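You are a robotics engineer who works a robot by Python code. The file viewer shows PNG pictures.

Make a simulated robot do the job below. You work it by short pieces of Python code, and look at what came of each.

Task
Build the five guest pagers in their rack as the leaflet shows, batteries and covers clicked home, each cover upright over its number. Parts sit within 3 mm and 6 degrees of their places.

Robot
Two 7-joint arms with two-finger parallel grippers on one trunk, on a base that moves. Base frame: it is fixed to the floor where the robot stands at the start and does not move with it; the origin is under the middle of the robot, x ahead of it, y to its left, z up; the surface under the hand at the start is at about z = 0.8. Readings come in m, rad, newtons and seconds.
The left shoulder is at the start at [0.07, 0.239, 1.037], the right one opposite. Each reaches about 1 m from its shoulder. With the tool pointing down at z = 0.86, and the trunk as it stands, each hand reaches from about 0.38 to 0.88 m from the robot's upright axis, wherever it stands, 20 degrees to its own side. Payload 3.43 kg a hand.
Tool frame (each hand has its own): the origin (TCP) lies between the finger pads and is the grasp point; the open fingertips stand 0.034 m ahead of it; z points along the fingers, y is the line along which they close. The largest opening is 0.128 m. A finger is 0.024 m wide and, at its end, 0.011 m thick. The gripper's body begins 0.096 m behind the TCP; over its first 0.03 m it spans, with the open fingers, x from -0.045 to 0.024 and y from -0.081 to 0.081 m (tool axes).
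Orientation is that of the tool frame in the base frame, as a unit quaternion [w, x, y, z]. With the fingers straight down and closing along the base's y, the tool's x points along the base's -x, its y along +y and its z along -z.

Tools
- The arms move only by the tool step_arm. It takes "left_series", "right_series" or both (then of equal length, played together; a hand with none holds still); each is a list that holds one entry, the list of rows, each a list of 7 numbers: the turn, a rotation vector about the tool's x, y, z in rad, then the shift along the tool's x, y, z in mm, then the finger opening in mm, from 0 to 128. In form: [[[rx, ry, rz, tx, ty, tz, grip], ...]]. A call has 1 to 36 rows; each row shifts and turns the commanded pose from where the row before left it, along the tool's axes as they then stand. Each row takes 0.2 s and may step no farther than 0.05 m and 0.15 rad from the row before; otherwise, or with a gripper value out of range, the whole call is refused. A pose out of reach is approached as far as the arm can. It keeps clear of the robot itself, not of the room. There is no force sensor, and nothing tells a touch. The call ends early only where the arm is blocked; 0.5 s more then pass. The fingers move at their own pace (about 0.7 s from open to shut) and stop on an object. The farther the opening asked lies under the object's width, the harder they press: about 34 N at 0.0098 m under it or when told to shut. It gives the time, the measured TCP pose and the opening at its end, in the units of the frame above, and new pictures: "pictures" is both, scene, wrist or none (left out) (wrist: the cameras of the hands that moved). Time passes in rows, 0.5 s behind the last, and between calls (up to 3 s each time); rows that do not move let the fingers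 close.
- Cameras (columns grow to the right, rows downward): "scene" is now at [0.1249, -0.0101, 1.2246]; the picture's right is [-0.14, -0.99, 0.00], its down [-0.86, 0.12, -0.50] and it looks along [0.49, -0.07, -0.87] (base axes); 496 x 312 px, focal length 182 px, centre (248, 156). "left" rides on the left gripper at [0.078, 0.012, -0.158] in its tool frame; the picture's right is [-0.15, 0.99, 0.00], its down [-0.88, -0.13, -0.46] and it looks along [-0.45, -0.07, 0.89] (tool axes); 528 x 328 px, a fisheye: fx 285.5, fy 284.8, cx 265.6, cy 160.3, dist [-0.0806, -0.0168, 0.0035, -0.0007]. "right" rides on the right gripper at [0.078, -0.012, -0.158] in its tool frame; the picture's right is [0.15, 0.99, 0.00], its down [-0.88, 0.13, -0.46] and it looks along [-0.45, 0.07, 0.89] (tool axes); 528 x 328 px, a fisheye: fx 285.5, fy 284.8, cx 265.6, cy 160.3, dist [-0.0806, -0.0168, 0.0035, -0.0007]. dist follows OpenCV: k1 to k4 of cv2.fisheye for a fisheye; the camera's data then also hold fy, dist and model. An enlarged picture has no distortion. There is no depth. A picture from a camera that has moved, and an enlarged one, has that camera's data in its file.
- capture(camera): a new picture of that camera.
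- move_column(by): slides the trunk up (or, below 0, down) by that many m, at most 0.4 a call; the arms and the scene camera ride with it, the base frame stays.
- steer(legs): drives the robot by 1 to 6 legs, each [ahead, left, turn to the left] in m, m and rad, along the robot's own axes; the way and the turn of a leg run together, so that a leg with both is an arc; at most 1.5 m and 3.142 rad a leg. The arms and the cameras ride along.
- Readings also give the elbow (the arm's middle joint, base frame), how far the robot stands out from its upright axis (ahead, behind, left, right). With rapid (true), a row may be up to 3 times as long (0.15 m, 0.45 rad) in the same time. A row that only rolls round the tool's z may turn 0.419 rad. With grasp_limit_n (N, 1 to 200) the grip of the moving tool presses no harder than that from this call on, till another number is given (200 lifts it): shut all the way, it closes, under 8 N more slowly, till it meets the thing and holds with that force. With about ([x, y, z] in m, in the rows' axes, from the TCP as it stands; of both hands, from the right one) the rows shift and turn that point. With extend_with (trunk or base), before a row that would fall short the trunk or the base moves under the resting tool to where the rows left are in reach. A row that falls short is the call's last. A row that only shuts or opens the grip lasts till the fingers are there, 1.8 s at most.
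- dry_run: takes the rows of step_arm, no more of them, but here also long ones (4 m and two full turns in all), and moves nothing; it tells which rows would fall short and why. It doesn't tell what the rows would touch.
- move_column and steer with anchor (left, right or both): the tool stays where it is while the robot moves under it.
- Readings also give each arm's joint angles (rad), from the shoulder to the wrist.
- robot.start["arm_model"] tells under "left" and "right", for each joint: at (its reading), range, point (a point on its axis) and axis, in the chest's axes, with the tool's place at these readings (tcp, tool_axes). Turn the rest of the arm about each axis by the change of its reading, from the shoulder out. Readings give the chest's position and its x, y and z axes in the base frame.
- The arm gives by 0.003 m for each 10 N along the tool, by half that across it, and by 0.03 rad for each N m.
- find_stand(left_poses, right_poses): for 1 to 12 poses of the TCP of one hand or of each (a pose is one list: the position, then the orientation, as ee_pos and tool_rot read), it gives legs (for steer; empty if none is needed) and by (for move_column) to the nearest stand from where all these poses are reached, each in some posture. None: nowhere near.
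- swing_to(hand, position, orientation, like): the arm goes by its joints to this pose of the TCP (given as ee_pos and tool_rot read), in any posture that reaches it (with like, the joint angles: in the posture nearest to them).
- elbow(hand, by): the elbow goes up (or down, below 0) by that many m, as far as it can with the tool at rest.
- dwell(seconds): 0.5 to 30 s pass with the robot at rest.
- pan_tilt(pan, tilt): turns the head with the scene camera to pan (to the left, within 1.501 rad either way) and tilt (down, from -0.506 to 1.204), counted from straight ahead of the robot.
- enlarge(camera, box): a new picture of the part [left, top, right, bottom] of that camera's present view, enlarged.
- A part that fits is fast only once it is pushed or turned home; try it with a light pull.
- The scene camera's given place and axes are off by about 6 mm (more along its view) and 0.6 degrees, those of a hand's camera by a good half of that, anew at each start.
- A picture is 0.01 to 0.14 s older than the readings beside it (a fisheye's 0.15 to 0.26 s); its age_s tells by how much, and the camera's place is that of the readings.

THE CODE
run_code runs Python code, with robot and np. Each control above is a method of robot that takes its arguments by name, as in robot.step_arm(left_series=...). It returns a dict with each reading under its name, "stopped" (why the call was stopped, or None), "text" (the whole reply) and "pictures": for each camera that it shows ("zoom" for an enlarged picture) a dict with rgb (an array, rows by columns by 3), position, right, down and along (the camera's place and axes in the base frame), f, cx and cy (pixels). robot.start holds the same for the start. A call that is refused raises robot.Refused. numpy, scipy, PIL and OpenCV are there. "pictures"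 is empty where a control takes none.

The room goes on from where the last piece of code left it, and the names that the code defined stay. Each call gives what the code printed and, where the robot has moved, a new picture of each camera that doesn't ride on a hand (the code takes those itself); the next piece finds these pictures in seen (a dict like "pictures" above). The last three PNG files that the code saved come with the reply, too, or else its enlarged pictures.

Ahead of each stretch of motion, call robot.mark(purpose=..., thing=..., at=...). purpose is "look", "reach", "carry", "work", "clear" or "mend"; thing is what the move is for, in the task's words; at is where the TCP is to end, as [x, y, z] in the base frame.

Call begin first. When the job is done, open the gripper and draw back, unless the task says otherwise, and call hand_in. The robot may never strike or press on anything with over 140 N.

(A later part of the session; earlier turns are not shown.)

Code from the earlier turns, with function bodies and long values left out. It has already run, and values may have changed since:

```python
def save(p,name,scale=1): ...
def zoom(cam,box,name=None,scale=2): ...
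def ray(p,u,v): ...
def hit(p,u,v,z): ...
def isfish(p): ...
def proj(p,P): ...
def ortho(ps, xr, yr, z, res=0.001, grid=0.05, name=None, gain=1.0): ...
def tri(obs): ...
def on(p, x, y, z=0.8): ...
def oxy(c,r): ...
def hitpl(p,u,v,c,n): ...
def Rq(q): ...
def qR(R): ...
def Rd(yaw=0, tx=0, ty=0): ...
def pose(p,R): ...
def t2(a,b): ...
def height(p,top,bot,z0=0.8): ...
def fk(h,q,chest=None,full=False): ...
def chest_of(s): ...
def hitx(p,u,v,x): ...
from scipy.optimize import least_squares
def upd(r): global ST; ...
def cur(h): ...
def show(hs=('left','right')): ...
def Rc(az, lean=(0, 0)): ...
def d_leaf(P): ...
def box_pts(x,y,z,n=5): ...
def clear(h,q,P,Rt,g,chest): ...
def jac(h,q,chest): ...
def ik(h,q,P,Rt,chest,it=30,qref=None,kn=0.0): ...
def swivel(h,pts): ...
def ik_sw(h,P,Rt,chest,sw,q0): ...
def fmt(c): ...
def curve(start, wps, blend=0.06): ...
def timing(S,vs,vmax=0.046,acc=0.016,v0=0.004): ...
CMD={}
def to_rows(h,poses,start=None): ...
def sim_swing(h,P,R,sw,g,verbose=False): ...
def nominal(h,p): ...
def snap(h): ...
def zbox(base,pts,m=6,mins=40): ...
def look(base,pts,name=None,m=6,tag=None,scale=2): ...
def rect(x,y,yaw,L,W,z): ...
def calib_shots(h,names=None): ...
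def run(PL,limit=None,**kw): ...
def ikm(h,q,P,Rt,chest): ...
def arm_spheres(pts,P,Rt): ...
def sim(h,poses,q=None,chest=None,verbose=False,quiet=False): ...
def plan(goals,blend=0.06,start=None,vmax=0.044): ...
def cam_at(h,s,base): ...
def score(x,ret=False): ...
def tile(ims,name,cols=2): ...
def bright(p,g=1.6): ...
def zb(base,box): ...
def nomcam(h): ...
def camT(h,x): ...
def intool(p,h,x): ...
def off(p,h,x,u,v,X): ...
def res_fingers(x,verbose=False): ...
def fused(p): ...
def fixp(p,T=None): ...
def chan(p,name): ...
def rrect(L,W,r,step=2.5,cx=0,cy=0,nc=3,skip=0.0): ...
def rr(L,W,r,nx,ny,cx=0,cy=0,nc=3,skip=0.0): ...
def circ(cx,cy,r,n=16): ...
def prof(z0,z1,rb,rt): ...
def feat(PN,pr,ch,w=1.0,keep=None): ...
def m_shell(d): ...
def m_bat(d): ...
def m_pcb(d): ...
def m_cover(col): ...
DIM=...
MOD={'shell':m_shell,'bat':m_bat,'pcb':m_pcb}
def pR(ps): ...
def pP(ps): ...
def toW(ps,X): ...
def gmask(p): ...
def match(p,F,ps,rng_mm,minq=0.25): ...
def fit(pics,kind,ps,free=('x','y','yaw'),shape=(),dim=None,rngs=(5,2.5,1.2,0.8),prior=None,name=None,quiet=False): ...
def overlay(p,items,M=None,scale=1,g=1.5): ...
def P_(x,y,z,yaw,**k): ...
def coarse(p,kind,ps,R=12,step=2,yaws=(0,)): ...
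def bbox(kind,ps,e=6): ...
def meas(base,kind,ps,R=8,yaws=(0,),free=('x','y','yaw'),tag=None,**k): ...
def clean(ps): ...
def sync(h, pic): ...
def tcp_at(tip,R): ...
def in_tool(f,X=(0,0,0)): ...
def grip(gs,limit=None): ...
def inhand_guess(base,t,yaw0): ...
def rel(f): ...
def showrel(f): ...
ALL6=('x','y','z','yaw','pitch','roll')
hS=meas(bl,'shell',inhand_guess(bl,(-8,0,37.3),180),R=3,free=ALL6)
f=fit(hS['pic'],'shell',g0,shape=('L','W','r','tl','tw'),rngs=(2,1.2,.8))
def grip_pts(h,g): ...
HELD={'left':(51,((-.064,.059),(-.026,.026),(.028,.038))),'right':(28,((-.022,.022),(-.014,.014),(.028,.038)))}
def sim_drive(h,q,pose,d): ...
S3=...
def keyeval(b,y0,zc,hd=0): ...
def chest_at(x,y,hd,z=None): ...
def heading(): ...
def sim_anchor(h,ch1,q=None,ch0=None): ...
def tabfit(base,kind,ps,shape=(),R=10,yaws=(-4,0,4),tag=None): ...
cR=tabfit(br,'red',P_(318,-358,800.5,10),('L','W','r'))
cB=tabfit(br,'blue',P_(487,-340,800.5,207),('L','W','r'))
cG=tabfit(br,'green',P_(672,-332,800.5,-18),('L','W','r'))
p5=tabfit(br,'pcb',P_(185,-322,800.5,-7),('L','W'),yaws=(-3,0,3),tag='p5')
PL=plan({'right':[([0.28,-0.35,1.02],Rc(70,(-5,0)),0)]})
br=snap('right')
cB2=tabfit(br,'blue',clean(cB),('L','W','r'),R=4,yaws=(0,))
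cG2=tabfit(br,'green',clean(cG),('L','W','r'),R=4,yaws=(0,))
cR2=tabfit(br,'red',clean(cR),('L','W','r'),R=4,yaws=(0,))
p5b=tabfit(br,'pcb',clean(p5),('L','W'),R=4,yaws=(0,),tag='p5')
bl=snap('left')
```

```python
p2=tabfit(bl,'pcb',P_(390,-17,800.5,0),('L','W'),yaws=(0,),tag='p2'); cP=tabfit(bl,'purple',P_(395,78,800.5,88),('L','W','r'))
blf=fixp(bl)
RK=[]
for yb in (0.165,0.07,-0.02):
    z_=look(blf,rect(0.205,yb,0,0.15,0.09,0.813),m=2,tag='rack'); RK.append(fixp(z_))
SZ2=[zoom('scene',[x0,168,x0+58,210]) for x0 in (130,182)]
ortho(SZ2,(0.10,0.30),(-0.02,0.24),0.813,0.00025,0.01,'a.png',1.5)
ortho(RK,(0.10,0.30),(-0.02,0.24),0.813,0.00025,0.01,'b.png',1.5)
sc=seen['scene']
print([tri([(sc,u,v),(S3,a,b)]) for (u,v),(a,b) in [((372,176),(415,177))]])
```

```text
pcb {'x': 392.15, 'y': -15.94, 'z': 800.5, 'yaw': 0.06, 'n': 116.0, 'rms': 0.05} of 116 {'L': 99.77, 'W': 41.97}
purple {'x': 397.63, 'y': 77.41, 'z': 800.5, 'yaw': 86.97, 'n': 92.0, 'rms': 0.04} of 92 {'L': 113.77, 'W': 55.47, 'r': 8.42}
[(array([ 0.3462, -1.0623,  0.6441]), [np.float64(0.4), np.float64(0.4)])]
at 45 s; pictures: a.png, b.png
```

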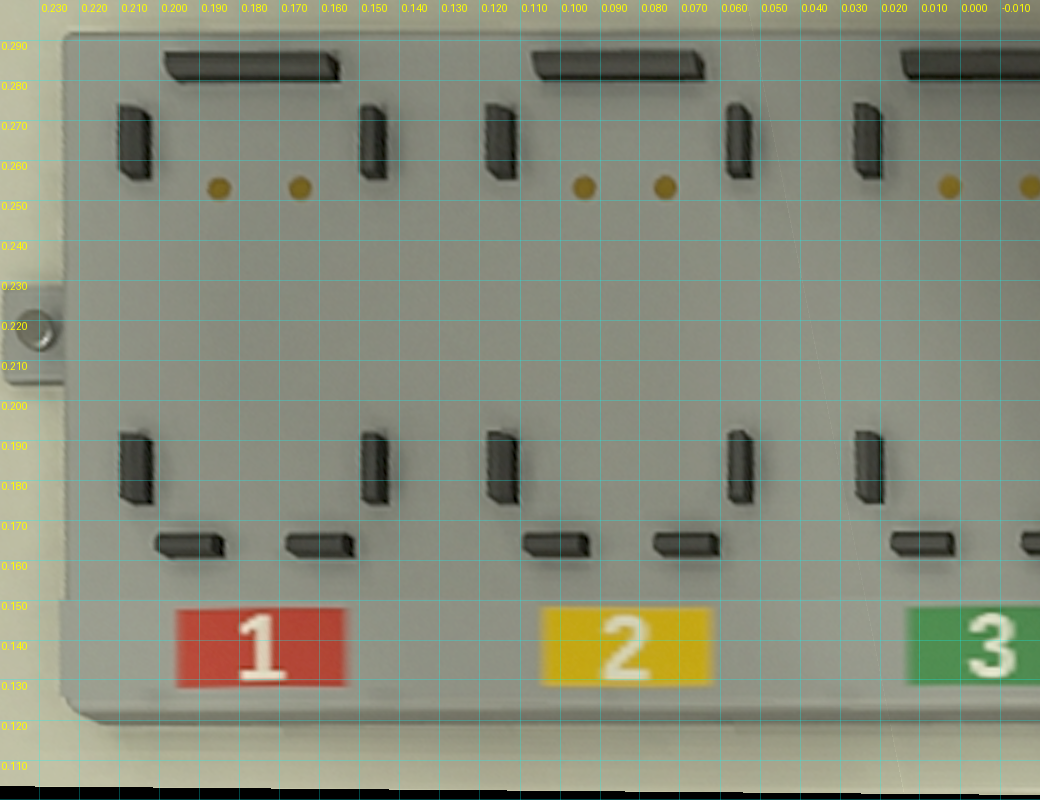

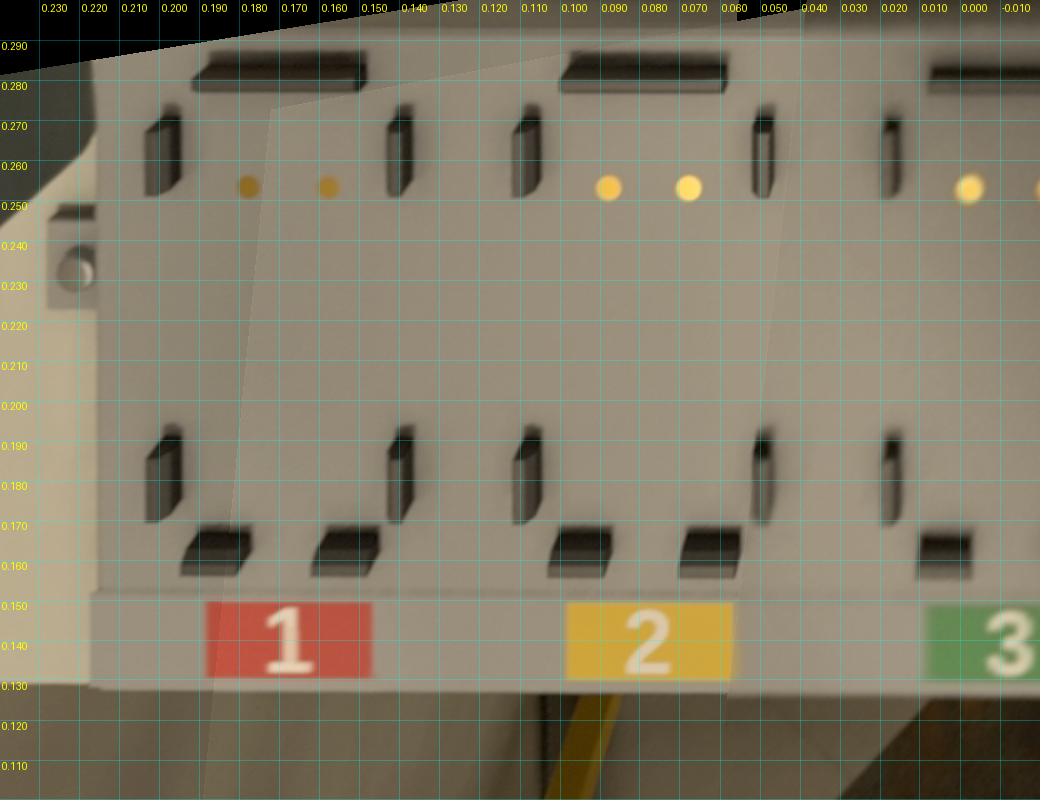

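```python
def from_rel(base,t,Rr):
    P,R=fixp(base)['T']; y,p_,r_=(R*Rr).as_euler('ZYX',degrees=True); X=(P+R.apply(t))*1000; return P_(X[0],X[1],X[2],y,pitch=p_,roll=r_)
f6=fit(hS['pic'],'shell',clean(f),free=ALL6,rngs=(1.5,.8)); f6['pic']=hS['pic']; showrel(f6)
hS2=meas(bl,'shell',from_rel(bl,*rel(f6)),R=0,free=ALL6); showrel(hS2)
tile([f6['img'],hS2['img']],'a.png')
IH={'left':rel(f6)}
def tool_for(h,ps):
    t,Rr=IH[h]; R=pR(ps)*Rr.inv(); return pP(ps)-R.apply(t),R
BAYX,BAYY,RZ_=224.0,168.0,813.5
for h in ('left','right'): CMD[h]=cur(h)+(0,)
Pt,Rt_=tool_for('left',P_(BAYX,BAYY,RZ_+22,0))
goals={'left':[([0.33,0.125,0.925],Rc(222,(-1,-1)),0),(Pt+[0.004,0,0.025],Rt_,0),(Pt,Rt_,0)]}
PL=plan(goals,0.04); _,_,w,e=sim('left',PL['left'],verbose=True)
print(robot.dry_run(left_series=[to_rows('left',PL['left'])])['text'])
```

```text
shell {'x': 755.2, 'y': 328.74, 'z': 848.64, 'yaw': 89.92, 'pitch': 0.04, 'roll': 0.19, 'n': 80.0, 'rms': 0.09} of 80 {}
  in tool [-8.04 -0.01 37.66] ypr [-179.52   -0.19    2.36]
shell {'x': 487.83, 'y': 67.86, 'z': 897.71, 'yaw': 91.88, 'pitch': -0.83, 'roll': 0.2, 'n': 71.0, 'rms': 0.09} of 71 {}
  in tool [-8.38 -0.01 38.42] ypr [-179.69   -0.86    2.17]
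0 [0.477 0.064 0.935] [ 0.89  0.41 -0.66  0.8  -2.4   1.47 -1.46] 46 {'back': 290, 'left': 275, 'leafA': 155, 'leafG': 42, 'table': 249} 0.0
1 [0.459 0.071 0.934] [ 0.84  0.46 -0.66  0.92 -2.38  1.5  -1.52] 48 {'back': 304, 'left': 255, 'leafA': 169, 'leafG': 56, 'table': 248} 0.0
2 [0.434 0.082 0.932] [ 0.78  0.53 -0.67  1.05 -2.35  1.53 -1.61] 51 {'back': 324, 'left': 229, 'leafA': 190, 'leafG': 74, 'table': 246} 0.0
3 [0.408 0.093 0.93 ] [ 0.73  0.59 -0.68  1.16 -2.32  1.54 -1.71] 54 {'back': 347, 'left': 205, 'leafA': 210, 'leafG': 89, 'table': 244} 0.0
4 [0.382 0.103 0.929] [ 0.68  0.66 -0.69  1.26 -2.28  1.54 -1.81] 58 {'back': 371, 'left': 182, 'leafA': 231, 'leafG': 104, 'table': 242} 0.0
5 [0.356 0.114 0.927] [ 0.63  0.72 -0.71  1.35 -2.25  1.53 -1.91] 61 {'back': 397, 'left': 160, 'leafA': 252, 'leafG': 121, 'table': 241} 0.0
6 [0.332 0.124 0.924] [ 0.59  0.78 -0.72  1.43 -2.22  1.51 -2.02] 65 {'back': 423, 'left': 141, 'leafA': 271, 'leafG': 138, 'table': 238} 0.0
7 [0.309 0.133 0.92 ] [ 0.55  0.83 -0.73  1.49 -2.19  1.48 -2.14] 68 {'back': 449, 'left': 124, 'leafA': 288, 'leafG': 152, 'table': 234} 0.0
8 [0.288 0.142 0.915] [ 0.51  0.88 -0.74  1.53 -2.16  1.44 -2.27] 72 {'back': 473, 'left': 109, 'leafA': 303, 'leafG': 167, 'table': 229} 0.0
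9 [0.267 0.15  0.91 ] [ 0.47  0.93 -0.75  1.57 -2.13  1.4  -2.4 ] 75 {'back': 494, 'left': 95, 'leafA': 317, 'leafG': 185, 'table': 224} 0.0
10 [0.246 0.159 0.905] [ 0.43  0.98 -0.76  1.6  -2.1   1.35 -2.54] 79 {'back': 517, 'left': 82, 'leafA': 332, 'leafG': 204, 'table': 218} 0.0
11 [0.226 0.167 0.9  ] [ 0.46  1.05 -0.88  1.63 -2.04  1.26 -2.64] 87 {'back': 540, 'left': 66, 'leafA': 345, 'leafG': 224, 'table': 214} 0.0
12 [0.218 0.17  0.884] [ 0.59  1.1  -1.13  1.61 -1.98  1.12 -2.64] 96 {'back': 549, 'left': 58, 'leafA': 344, 'leafG': 228, 'table': 198} 0.0
13 [0.216 0.17  0.873] [ 0.6   1.09 -1.17  1.59 -1.98  1.09 -2.64] 97 {'back': 551, 'left': 60, 'leafA': 340, 'leafG': 228, 'table': 187} 0.0
left 14 rows; min {'back': 290, 'left': 58, 'leafA': 155, 'leafG': 42, 'table': 187} err 0.0000 limit 0.36 end q [ 0.6   1.09 -1.17  1.59 -1.98  1.09 -2.64] sw 97 elbow [-0.055  0.302  1.272]
every row is in reach
at 45 s; pictures: scene, a.png
```

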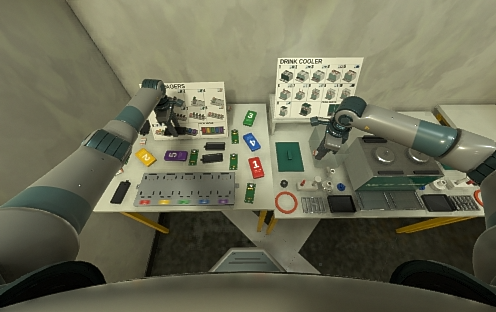

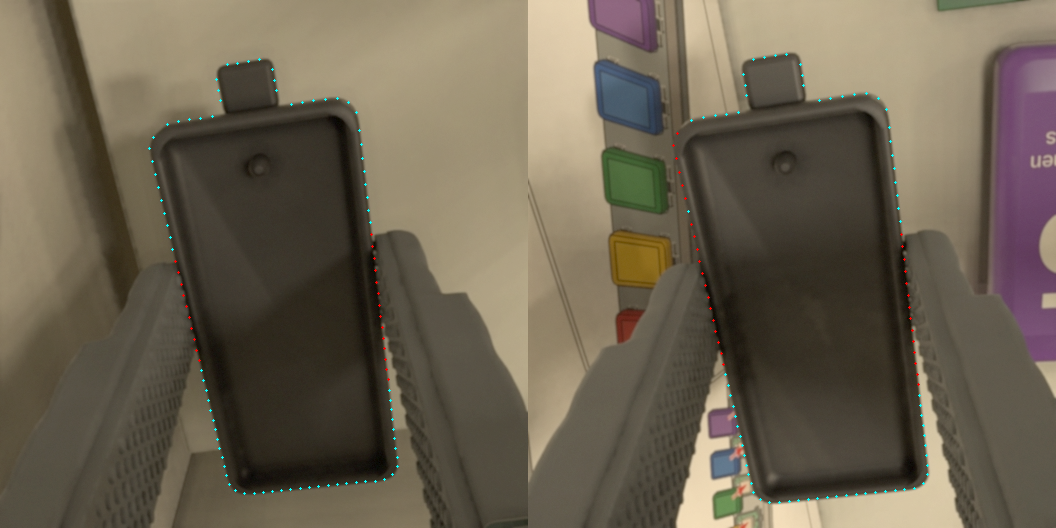

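```python
robot.mark(purpose='carry',thing='shell to bay 1',at=list(Pt))
r=run(PL); show(['left'])
bl=snap('left'); blf=fixp(bl); save(bl,'b.png',2)
H1=fixp(look(blf,rect(0.22,0.168,0,0.16,0.09,0.82),m=2,tag='rack')); save(bright(H1,1.5),'a.png',2)
H2=fixp(look(blf,rect(0.215,0.078,0,0.16,0.08,0.815),m=2,tag='rack')); save(bright(H2,1.5),'c.png',2)
```

```text
left err mm [-0.7 -1.5  0.1] deg [-0.04  0.05  0.25] grip 0.0505 elbow [-0.0818, 0.287, 1.2333] q [0.377, 1.014, -0.812, 1.588, -2.082, 1.237, -2.719]
left [0.2154 0.1681 0.8733] cam az 179.8 z [-0.0041 -0.042  -0.9991] grip 0.0505 elbow [-0.0818, 0.287, 1.2333] q [0.377, 1.014, -0.812, 1.588, -2.082, 1.237, -2.719]
t 49.7 base [-0.2696, -0.3001, -0.005] chest [-0.2646, -0.3026, 1.4528] out [0.614, 0.299, 0.674, 0.637]
at 50 s; pictures: scene, b.png, a.png, c.png
```

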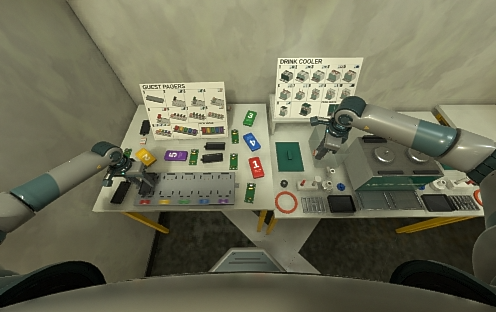

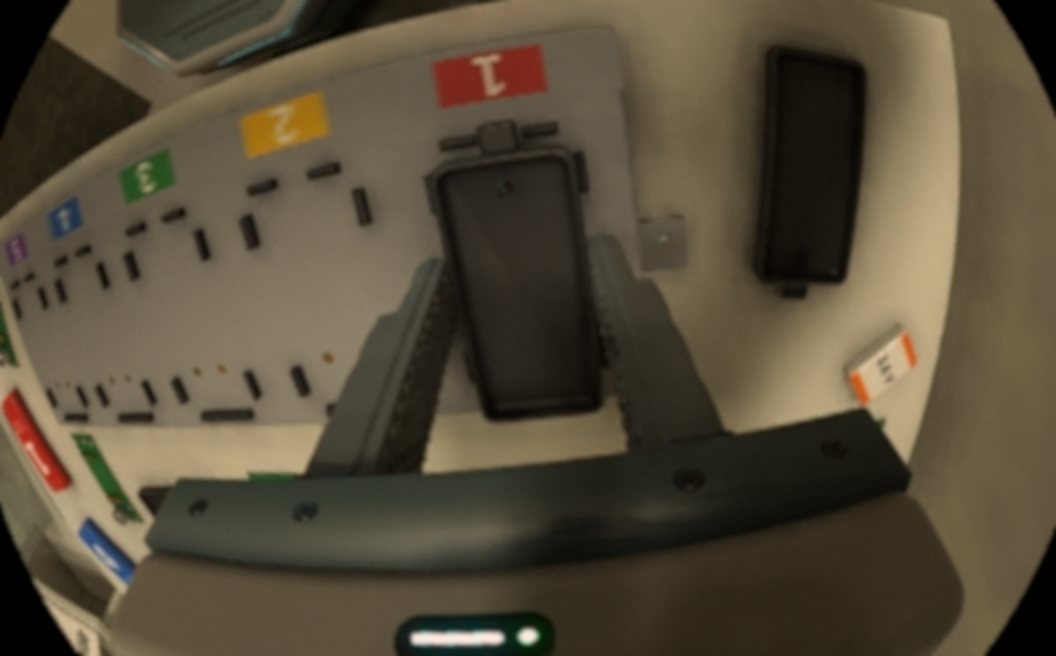

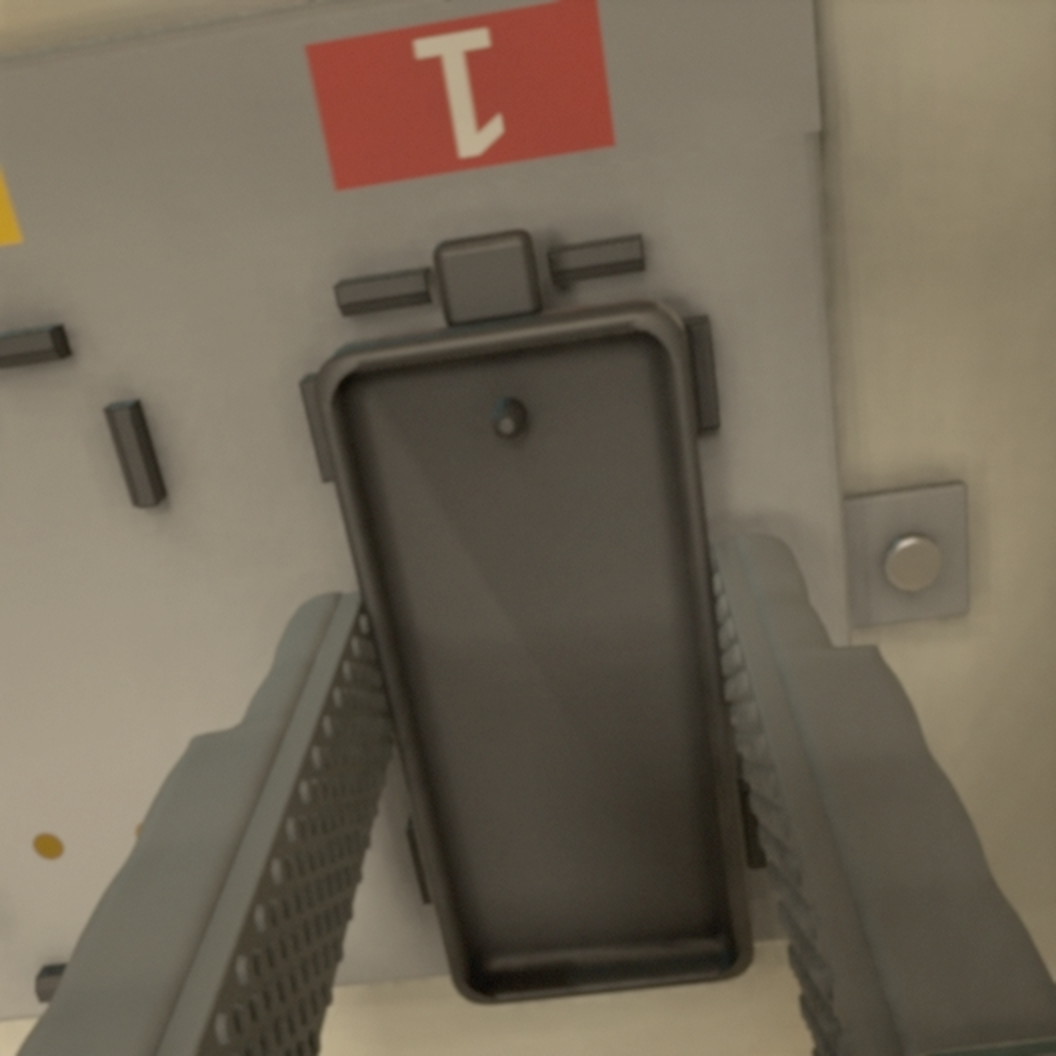

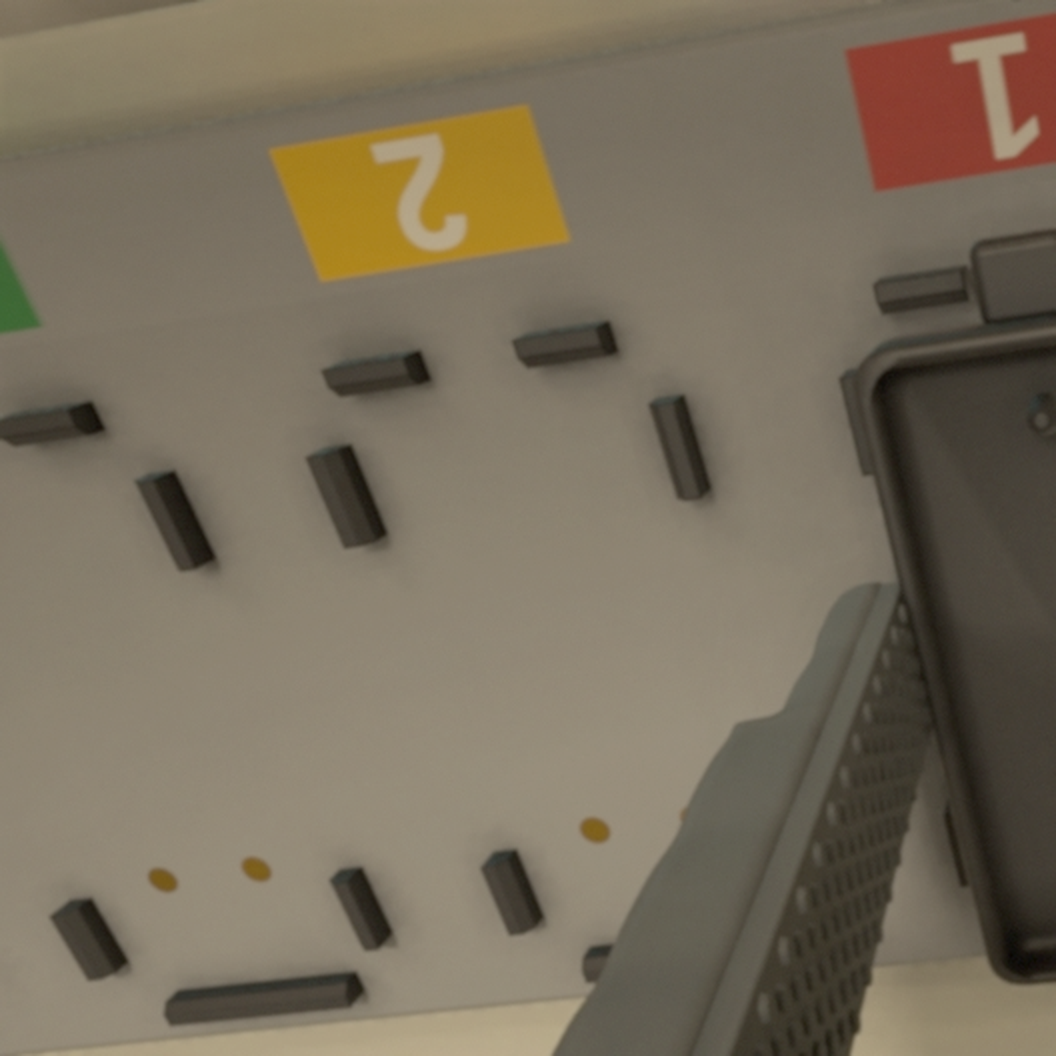

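```python
def guide(cx,cy,ln,t,h,hs,along_x):
    n=4 if ln<20 else 8
    L,W=(ln,t) if along_x else (t,ln)
    P,N=rr(L,W,0.01,n if along_x else 1,1 if along_x else n,cx=cx,cy=cy,nc=0,skip=0.5)
    long_=(np.abs(N[:,1])>.5) if along_x else (np.abs(N[:,0])>.5)
    a=feat((P,N),[[0,0],[0,hs],[t/2-.3,h]],'dark',keep=long_); b=feat((P,N),[[0,0],[0,hs],[0,h]],'dark',keep=~long_)
    return np.vstack([a['X'],b['X']]),np.vstack([a['N'],b['N']])
LCOL=['red','yellow','green','blue','purple']
def m_rack(d):
    GX=[];GN=[];DX=[];DN=[];out=[]
    for k in d['bays']:
        y=-(k-d['ref'])*d['pitch']
        for sx in (d['gx1'],d['gx2']):
            for s in (1,-1): X,N=guide(sx,y+s*d['gy'],d['gl'],d['gt'],d['gh'],d['gs'],True); GX.append(X); GN.append(N)
        X,N=guide(d['ex'],y,d['el'],d['gt'],d['gh'],d['gs'],False); GX.append(X); GN.append(N)
        for s in (1,-1):
            X,N=guide(-d['ex'],y+s*d['ny'],d['nl'],d['gt'],d['gh'],d['gs'],False); GX.append(X); GN.append(N)
            f=feat(circ(d['dx'],y+s*10,d['dr'],10),[0,0.2],'gold'); DX.append(f['X']); DN.append(f['N'])
        f=feat(rr(d['lx1']-d['lx0'],d['lw'],.01,5,10,cx=(d['lx0']+d['lx1'])/2,cy=y,nc=0,skip=1),[0,0],LCOL[k-1]); X=f['X'].copy()
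        X[...,2]=d['lz0']+(X[...,0]-d['lx0'])/(d['lx1']-d['lx0'])*(d['lz1']-d['lz0']); f['X']=X; out.append(f)
    return out+[dict(X=np.vstack(GX),N=np.vstack(GN),ch='dark',w=d.get('gw',.6)),dict(X=np.vstack(DX),N=np.vstack(DN),ch='gold',w=1.)]
MOD['rack']=m_rack
DIM['rack']=dict(bays=(1,2,3),ref=1,pitch=90.,gx1=41.,gx2=-39.,gl=16.,gy=28.5,gt=4.,gh=5.,gs=3.,ex=57.7,el=40.,ny=16.,nl=15.,dx=29.5,dr=3.,lx0=-93.,lx1=-74.5,lw=41.5,lz0=0.,lz1=1.)
def fit_multi(groups,kind,poses,free,shape,dim=None,rngs=(2,1.2,.8),zsig=None,prior=None):
    dim=dict(dim or DIM[kind]); poses=[dict(p) for p in poses]; nf=len(free); kinds=kind if isinstance(kind,list) else [kind]*len(groups)
    for p in poses:
        for k in free: p.setdefault(k,0.)
    def unpack(x): return [{**p,**dict(zip(free,x[i*nf:(i+1)*nf]))} for i,p in enumerate(poses)],{**dim,**dict(zip(shape,x[len(poses)*nf:]))}
    p0=[dict(p) for p in poses]
    for rg in rngs:
        M=[[match(p,MOD[kd](dim),ps,rg) for p in g] for g,ps,kd in zip(groups,poses,kinds)]
        def res(x):
            A,d=unpack(x); FF={kd:MOD[kd](d) for kd in set(kinds)}; o=[]
            for g,a,Mg,kd in zip(groups,A,M,kinds):
                for p,m in zip(g,Mg):
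                    for f,mm in zip(FF[kd],m):
                        if mm is None or not mm[4].any(): continue
                        k,tg,n,sc,ok=mm; u=proj(p,toW(a,f['X'][np.arange(len(k)),k][ok])); o.append(f['w']*((u-tg[ok])*n[ok]).sum(1)/sc[ok])
            for a,b in zip(A,p0):
                for k,sg in (zsig or {}).items(): o.append([0.1*(a[k]-b[k])/sg])
            for k,(v,sg) in (prior or {}).items(): o.append([0.1*(d[k]-v)/sg])
            return np.concatenate(o)
        s=least_squares(res,[p[k] for p in poses for k in free]+[dim[k] for k in shape],loss='cauchy',f_scale=max(.12,rg/6),max_nfev=15); poses,dim=unpack(s.x)
    for p in poses: print({k:round(float(v),2) for k,v in p.items()})
    print({k:round(float(dim[k]),2) for k in shape},'rms',np.sqrt(np.median(s.fun**2))*1.48,len(s.fun))
    return poses,dim
def occ_of(kind,ps,e=1.5):
    d=DIM[kind]; o=[toW(ps,[[a,b,c] for a in (-d['L']/2-e,d['L']/2+e) for b in (-d['W']/2-e,d['W']/2+e) for c in (0,d['H'])])]
    if kind=='shell': o.append(toW(ps,[[a,b,c] for a in (-d['L']/2-12.5,-d['L']/2) for b in (-8,8) for c in (0,4)]))
    return o
hS3=fit(H1,'shell',from_rel(bl,*IH['left']),free=('x','y','yaw'),rngs=(1.2,.8)); hS3['pic']=H1; showrel(hS3)
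for z_ in (H1,H2): z_['occ']=occ_of('shell',hS3); z_.pop('_mask',None)
a=fit([H1,H2],'rack',P_(224,168,813.5,0),rngs=(4,2.5)); b=fit(RK,'rack',P_(224,168,813.5,0),rngs=(3,2))
ps,dm=fit_multi([[H1,H2],RK],'rack',[{**clean(a),'pitch':0,'roll':0},{**clean(b),'pitch':0,'roll':0}],ALL6,('gx1','gx2','gl','gy','gt','gh','gs','ex','el','ny','nl','dx','dr','lx0','lx1','lw','lz0','lz1'),rngs=(2.5,1.5,1,.8),zsig={'pitch':.1,'roll':.1})
tile([overlay(H1,[('rack',ps[0],dm)]),overlay(H2,[('rack',ps[0],dm)]),overlay(RK[0],[('rack',ps[1],dm)]),overlay(RK[1],[('rack',ps[1],dm)])],'a.png')
```

```text
shell {'x': 222.9, 'y': 166.53, 'z': 835.58, 'yaw': 0.07, 'pitch': 0.06, 'roll': 0.0, 'n': 59.0, 'rms': 0.16} of 60 {}
  in tool [-8.12  0.03 37.66] ypr [-179.63   -0.19    2.36]
rack {'x': 223.75, 'y': 163.96, 'z': 813.5, 'yaw': -0.03, 'n': 102.0, 'rms': 0.72} of 281 {}
rack {'x': 223.88, 'y': 167.48, 'z': 813.5, 'yaw': 0.02, 'n': 232.0, 'rms': 0.56} of 607 {}
{'x': 223.4, 'y': 164.56, 'z': 814.93, 'yaw': 0.03, 'pitch': 0.03, 'roll': -0.15}
{'x': 224.22, 'y': 167.44, 'z': 814.06, 'yaw': 0.06, 'pitch': -0.32, 'roll': -0.26}
{'gx1': 39.99, 'gx2': -40.02, 'gl': 15.88, 'gy': 29.09, 'gt': 4.88, 'gh': 5.62, 'gs': 3.51, 'ex': 58.42, 'el': 39.67, 'ny': 16.06, 'nl': 13.4, 'dx': 30.22, 'dr': 3.03, 'lx0': -92.73, 'lx1': -73.41, 'lw': 41.43, 'lz0': 0.24, 'lz1': 0.3} rms 0.11054387419383736 906
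at 50 s; pictures: a.png
```

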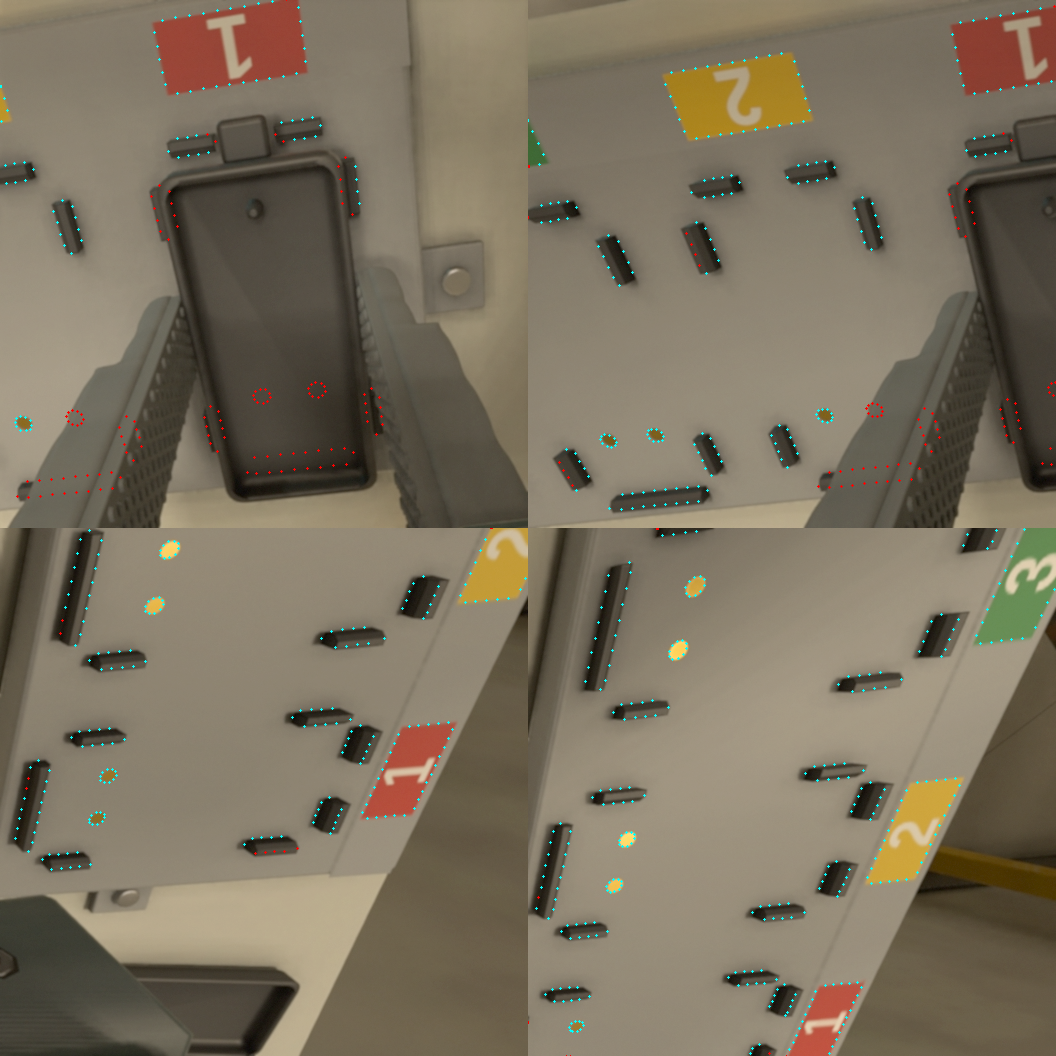

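```python
DIM['rack'].update({k:dm[k] for k in ('gl','gy','gt','gh','gs','ex','el','ny','nl','dx','dr','lx0','lx1','lw','lz0','lz1')}); DIM['rack'].update(gx1=40.,gx2=-40.)
RACK=dict(x=223.8,y=166.0,z=814.5,yaw=0.0)
def bay(k): return P_(RACK['x'],RACK['y']-90*(k-1),RACK['z'],0.0)
def meas_rack(base,k,occ=None,quiet=False,extra=()):
    bf=fixp(base); b=bay(k); pics=list(extra); ks=[j for j in (k-1,k,k+1) if 1<=j<=5]
    for j in ks:
        bj=bay(j); z=look(bf,rect(bj['x']/1000-.015,bj['y']/1000,0,0.16,0.075,0.817),m=2,tag='rack')
        if z is not None: pics.append(fixp(z))
    pics=[dict(p) for p in pics]
    for p in pics: p['occ']=list(occ or []); p.pop('_mask',None)
    d=dict(DIM['rack'],bays=tuple(ks),ref=k)
    f=fit(pics,'rack',b,dim=d,rngs=(5,3),quiet=True); f=fit(pics,'rack',{**clean(f),'pitch':0.,'roll':0.},free=ALL6,dim=d,rngs=(2,1.2,.8),prior={'pitch':(0,.03),'roll':(0,.03)},quiet=quiet)
    i=len(extra)+ks.index(k); f['pic']=pics[i]; f['pics']=pics; f['dim']=d; f['img']=overlay(pics[i],[('rack',f,d)]); return f
def clean(ps): return {k:v for k,v in ps.items() if k not in('img','dim','n','rms','pic','pics')}
def in_frame(A,B):
    # pose of B in A's frame: mm, yaw/pitch/roll deg
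    return pR(A).inv().apply(pP(B)-pP(A))*1000,(pR(A).inv()*pR(B)).as_euler('ZYX',degrees=True)
def child(A,x=0,y=0,z=0,yaw=0):
    X=toW(A,[[x,y,z]])[0]*1000; return P_(X[0],X[1],X[2],A['yaw']+yaw,pitch=A.get('pitch',0),roll=A.get('roll',0))
def goto(h,wps,blend=0.01,vmax=0.044,check=0.008,limit=None):
    PL=plan({h:wps},blend,vmax=vmax); _,_,w,e=sim(h,PL[h],quiet=True)
    if min(w.values())<check or e>0.002: print('NOT RUN',fmt(w),e); return None
    return run(PL,limit)
rk=ps[0]; sync('left',H1); IH['left']=rel(hS3)
Pt,Rt_=tool_for('left',child(rk,z=7))
r=goto('left',[(Pt,Rt_,0)],vmax=0.012)
bl=snap('left'); hS4=meas(bl,'shell',from_rel(bl,*IH['left']),R=0); showrel(hS4)
rk=meas_rack(bl,1,occ_of('shell',hS4)); print(in_frame(rk,hS4)); tile([hS4['img'],rk['img']],'a.png')
```

```text
left err mm [ 1.2  0.9 -0.1] deg [0.22 0.02 0.  ] grip 0.0505 elbow [-0.0782, 0.2794, 1.2267] q [0.375, 0.993, -0.82, 1.553, -2.093, 1.22, -2.731]
shell {'x': 224.69, 'y': 165.37, 'z': 821.97, 'yaw': 0.05, 'pitch': 0.03, 'roll': 0.05, 'n': 52.0, 'rms': 0.2} of 58 {}
  in tool [-8.11  0.06 37.66] ypr [-179.57   -0.19    2.36]
rack {'x': 223.74, 'y': 165.15, 'z': 812.8, 'yaw': 0.0, 'pitch': -0.09, 'roll': -0.01, 'n': 190.0, 'rms': 0.08} of 210 {}
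(array([0.9613, 0.2176, 9.1719]), array([0.049 , 0.1201, 0.0545]))
at 51 s; pictures: scene, a.png
```

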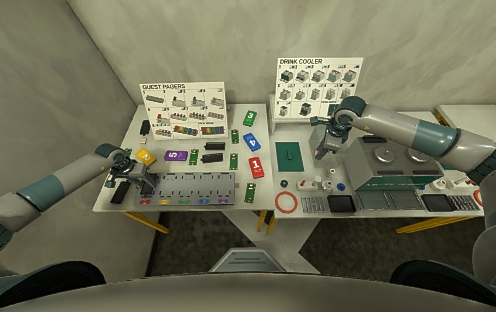

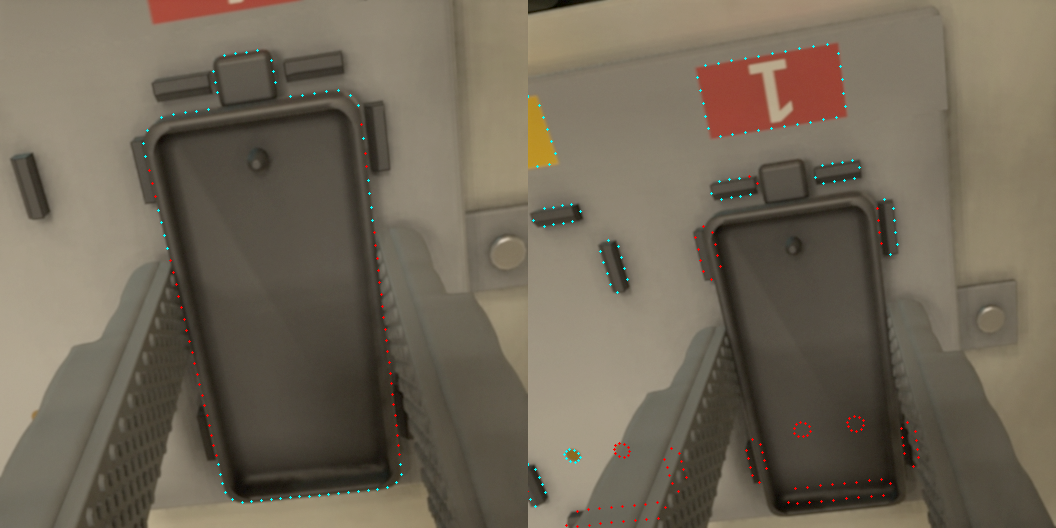

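```python
sync('left',rk['pic']); IH['left']=rel(hS4)
P1,Rt_=tool_for('left',child(rk,z=6)); Pt,Rt_=tool_for('left',child(rk,z=-0.5))
r=goto('left',[(P1,Rt_,0,5),(Pt,Rt_,0,4)],blend=0.002)
bl=snap('left'); hS4=meas(bl,'shell',from_rel(bl,*IH['left']),R=0); showrel(hS4)
rk=meas_rack(bl,1,occ_of('shell',hS4)); print(in_frame(rk,hS4)); tile([hS4['img'],rk['img']],'a.png')
```

```text
left err mm [0.2 1.6 3.4] deg [ 0.08  0.13 -0.14] grip 0.0505 elbow [-0.0807, 0.2787, 1.2216] q [0.372, 0.988, -0.824, 1.538, -2.094, 1.208, -2.744]
shell {'x': 221.25, 'y': 168.27, 'z': 816.19, 'yaw': 1.18, 'pitch': 0.02, 'roll': 0.06, 'n': 37.0, 'rms': 0.28} of 52 {}
  in tool [-5.95  1.77 37.6 ] ypr [-178.24   -0.24    2.36]
rack {'x': 224.13, 'y': 165.67, 'z': 815.62, 'yaw': -0.22, 'pitch': -0.12, 'roll': -0.01, 'n': 192.0, 'rms': 0.1} of 223 {}
(array([-2.8889,  2.5947,  0.5712]), array([1.3978, 0.1372, 0.0637]))
at 52 s; pictures: scene, a.png
```

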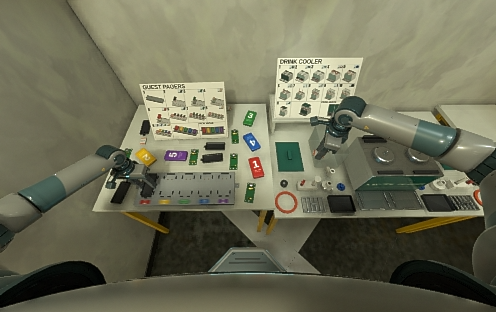

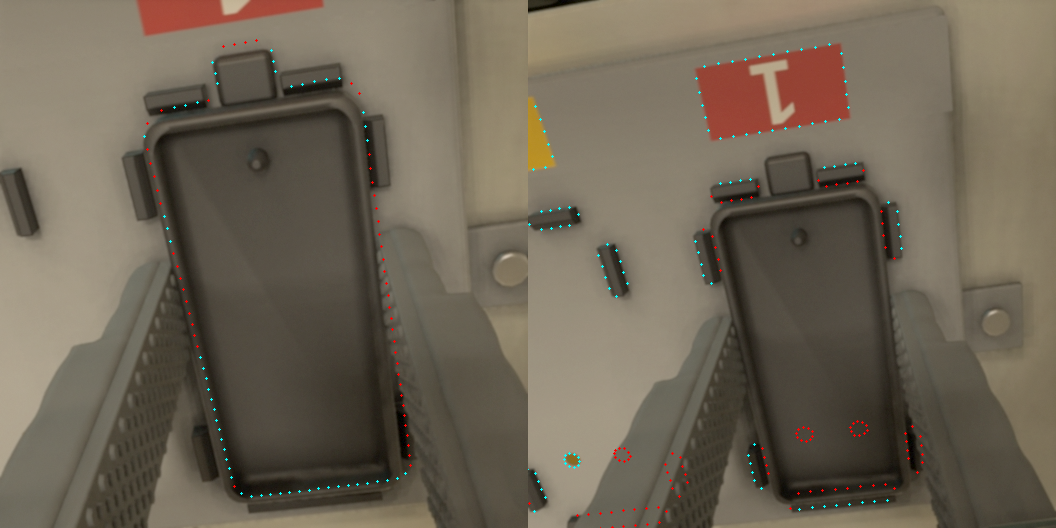

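```python
robot.mark(purpose='clear',thing='shell in bay 1',at=list(cur('left')[0]))
grip({'left':66}); HELD['left']=(0,None)
bl=snap('left'); blf=fixp(bl)
Z=fixp(look(blf,bbox('shell',child(rk),8),m=2))
rk=meas_rack(bl,1,occ_of('shell',child(rk)))
def ortho_in(p,A,xr,yr,z,res=0.15,grid=10,name=None,gain=1.8):
    # top view in the frame of pose A (mm)
    q=[]; Rm=pR(A).as_matrix()
    for pp in ([p] if isinstance(p,dict) else p):
        c=dict(pp); c['position']=Rm.T@(pp['position']-pP(A))
        for k in ('right','down','along'): c[k]=Rm.T@pp[k]
        q.append(c)
    return ortho(q,(xr[0]/1e3,xr[1]/1e3),(yr[0]/1e3,yr[1]/1e3),z/1e3,res/1e3,grid/1e3 if grid else 0,name,gain)
tile([ortho_in(Z,rk,(-72,68),(-38,38),9,0.14),ortho_in(Z,rk,(-72,68),(-38,38),2,0.14)],'a.png')
Zp=fixp(look(blf,toW(rk,[[-70,-25,0],[-30,25,10]]),m=2)); save(bright(Zp,1.8),'b.png',2)
Z1seat=Z; rk1seat=rk
```

```text
left grip 0.0664
rack {'x': 224.3, 'y': 165.21, 'z': 814.99, 'yaw': -0.07, 'pitch': -0.07, 'roll': -0.0, 'n': 184.0, 'rms': 0.07} of 197 {}
at 53 s; pictures: scene, a.png, b.png
```

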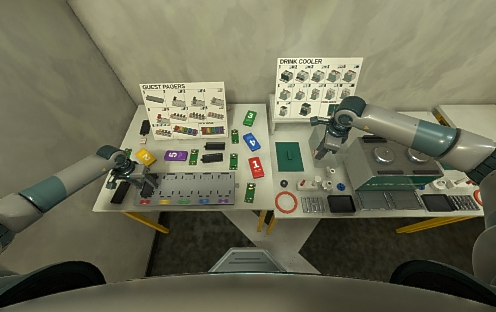

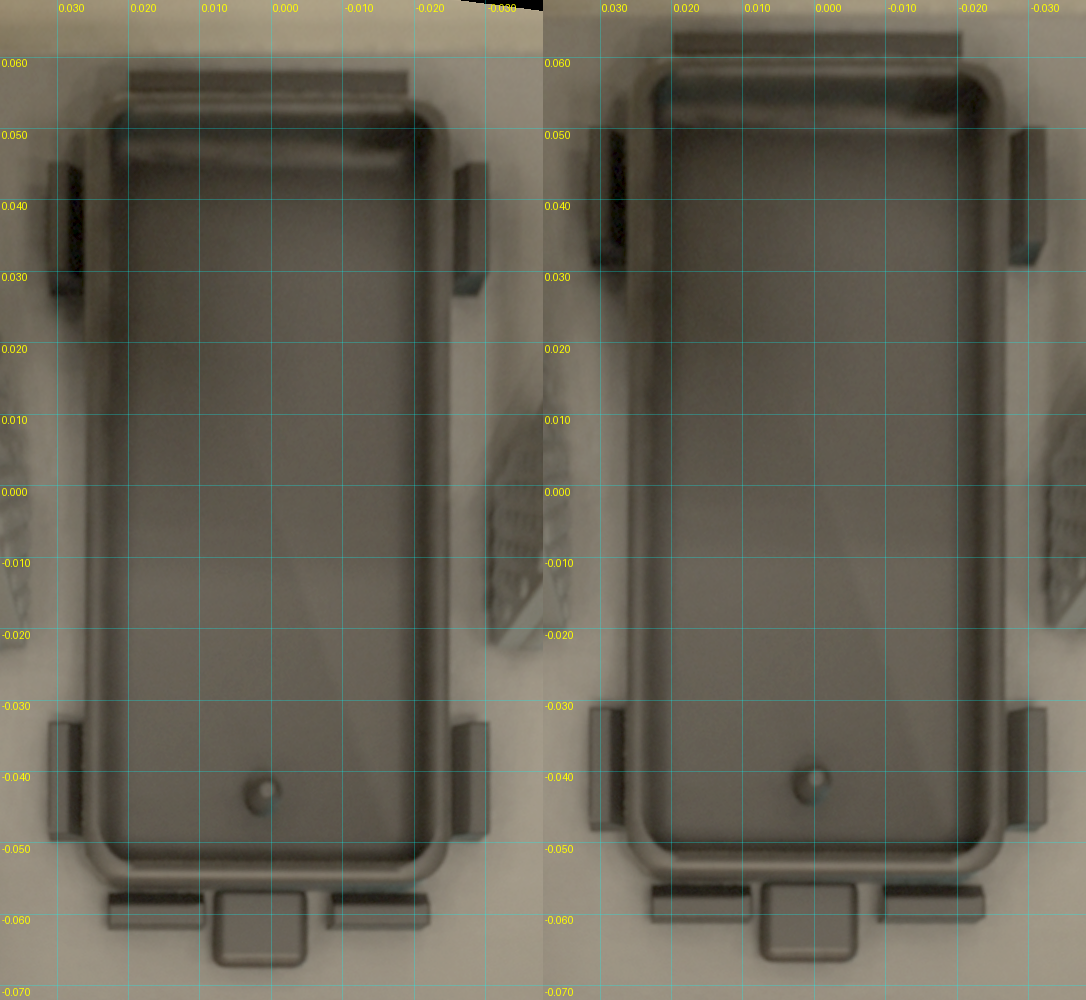

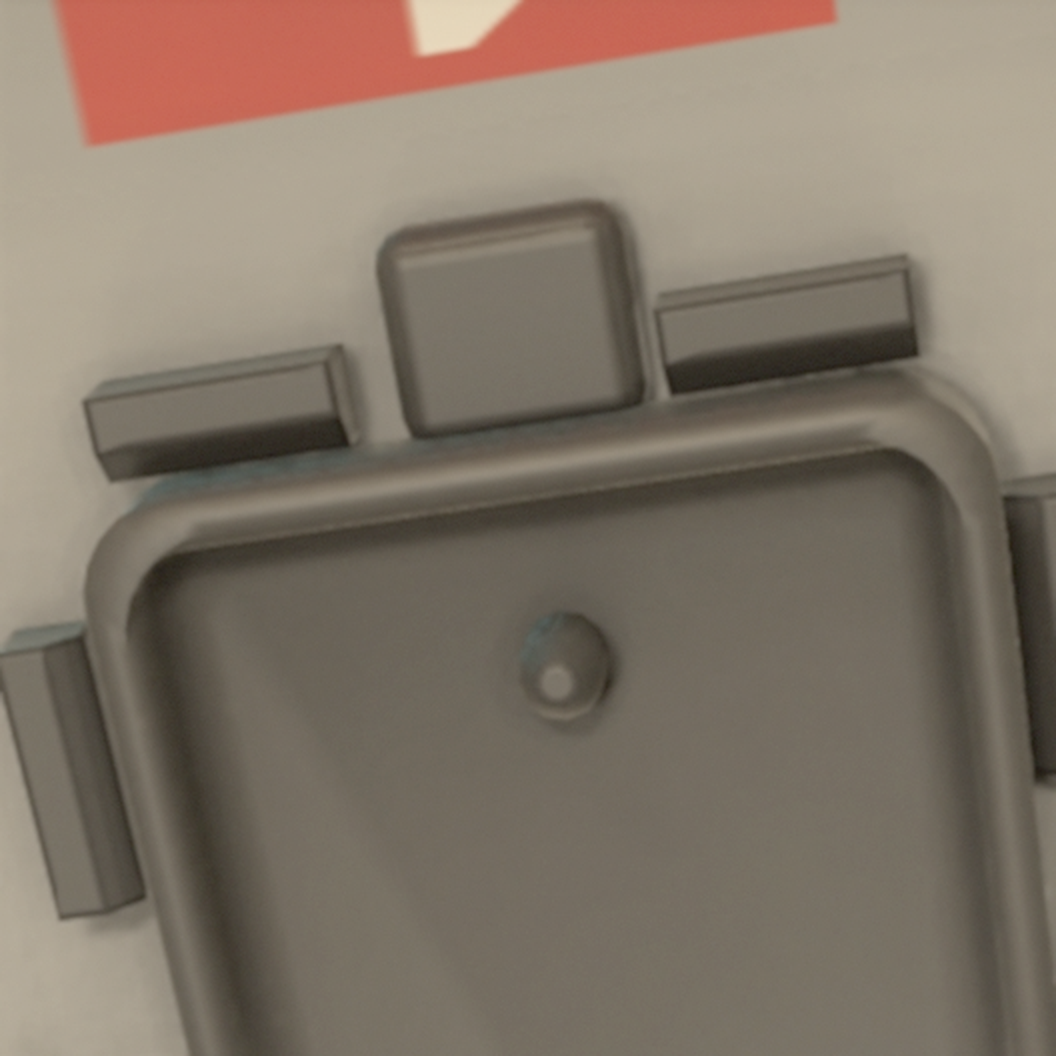

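```python
SEAT={1:(-0.5,0.6,0.0)}
CMD['left']=cur('left')+(66,); P0,R0_=cur('left')
robot.mark(purpose='reach',thing='circuit board for bay 1',at=[0.4385,0.35,0.865])
wps=[(P0+[0,0,0.03],R0_,66),([0.28,0.25,0.935],Rc(265),45),([0.345,0.335,0.955],Rc(350),32)]
PL=plan({'left':wps},0.02); q,_,w,e=sim('left',PL['left'])
chW=chest_at(-0.18,-0.302,0,1.38)
p_end=PL['left'][-1][0]+[0.085,0,-0.072]
PL2=plan({'left':[([0.4385,0.35,0.865],Rc(2),30),([0.4385,0.35,0.838],Rc(2),30)]},start={'left':(p_end,Rc(350),32)}); sim('left',PL2['left'],q,chW)
if min(w.values())>0.015:
    r=run(PL)
    if not r['stopped']:
        r=upd(robot.steer(legs=[[0.085,0,0]])); r=upd(robot.move_column(by=-0.072)); show()
        bl=snap('left'); save(bl,'a.png',2)
```

```text
left 24 rows; min {'back': 384, 'left': 42, 'leafA': 286, 'leafG': 203, 'table': 181} err 0.0000 limit 0.36 end q [ 0.82  0.92 -0.87  0.88 -1.95  1.35 -0.32] sw 76 elbow [0.025 0.26  1.276]
left 5 rows; min {'back': 288, 'left': 33, 'leafA': 167, 'leafG': 104, 'table': 152} err 0.0000 limit 0.50 end q [ 0.87  0.77 -0.87  0.54 -1.98  1.26 -0.3 ] sw 73 elbow [0.15  0.217 1.19 ]
left err mm [-2.3  1.  -5. ] deg [-0.71 -0.28 -0.21] grip 0.0326 elbow [0.0178, 0.2322, 1.2274] q [0.667, 0.799, -0.375, 0.894, -2.276, 1.51, -0.426]
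left [0.4267 0.3346 0.8777] cam az -9.9 z [ 0.001  -0.0121 -0.9999] grip 0.0326 elbow [0.1037, 0.234, 1.1601] q [0.67, 0.799, -0.38, 0.89, -2.276, 1.511, -0.417]
right [ 0.3636 -0.6105  0.9482] cam az 69.9 z [ 0.0887 -0.0014 -0.9961] grip 0.0275 elbow [0.1181, -0.8669, 1.2268] q [0.97, 0.911, -1.295, 1.908, -2.054, 1.438, -0.258]
t 62.0 base [-0.1852, -0.3045, -0.011] chest [-0.1808, -0.302, 1.3803] out [0.706, 0.299, 0.714, 0.638]
at 62 s; pictures: scene, a.png
```

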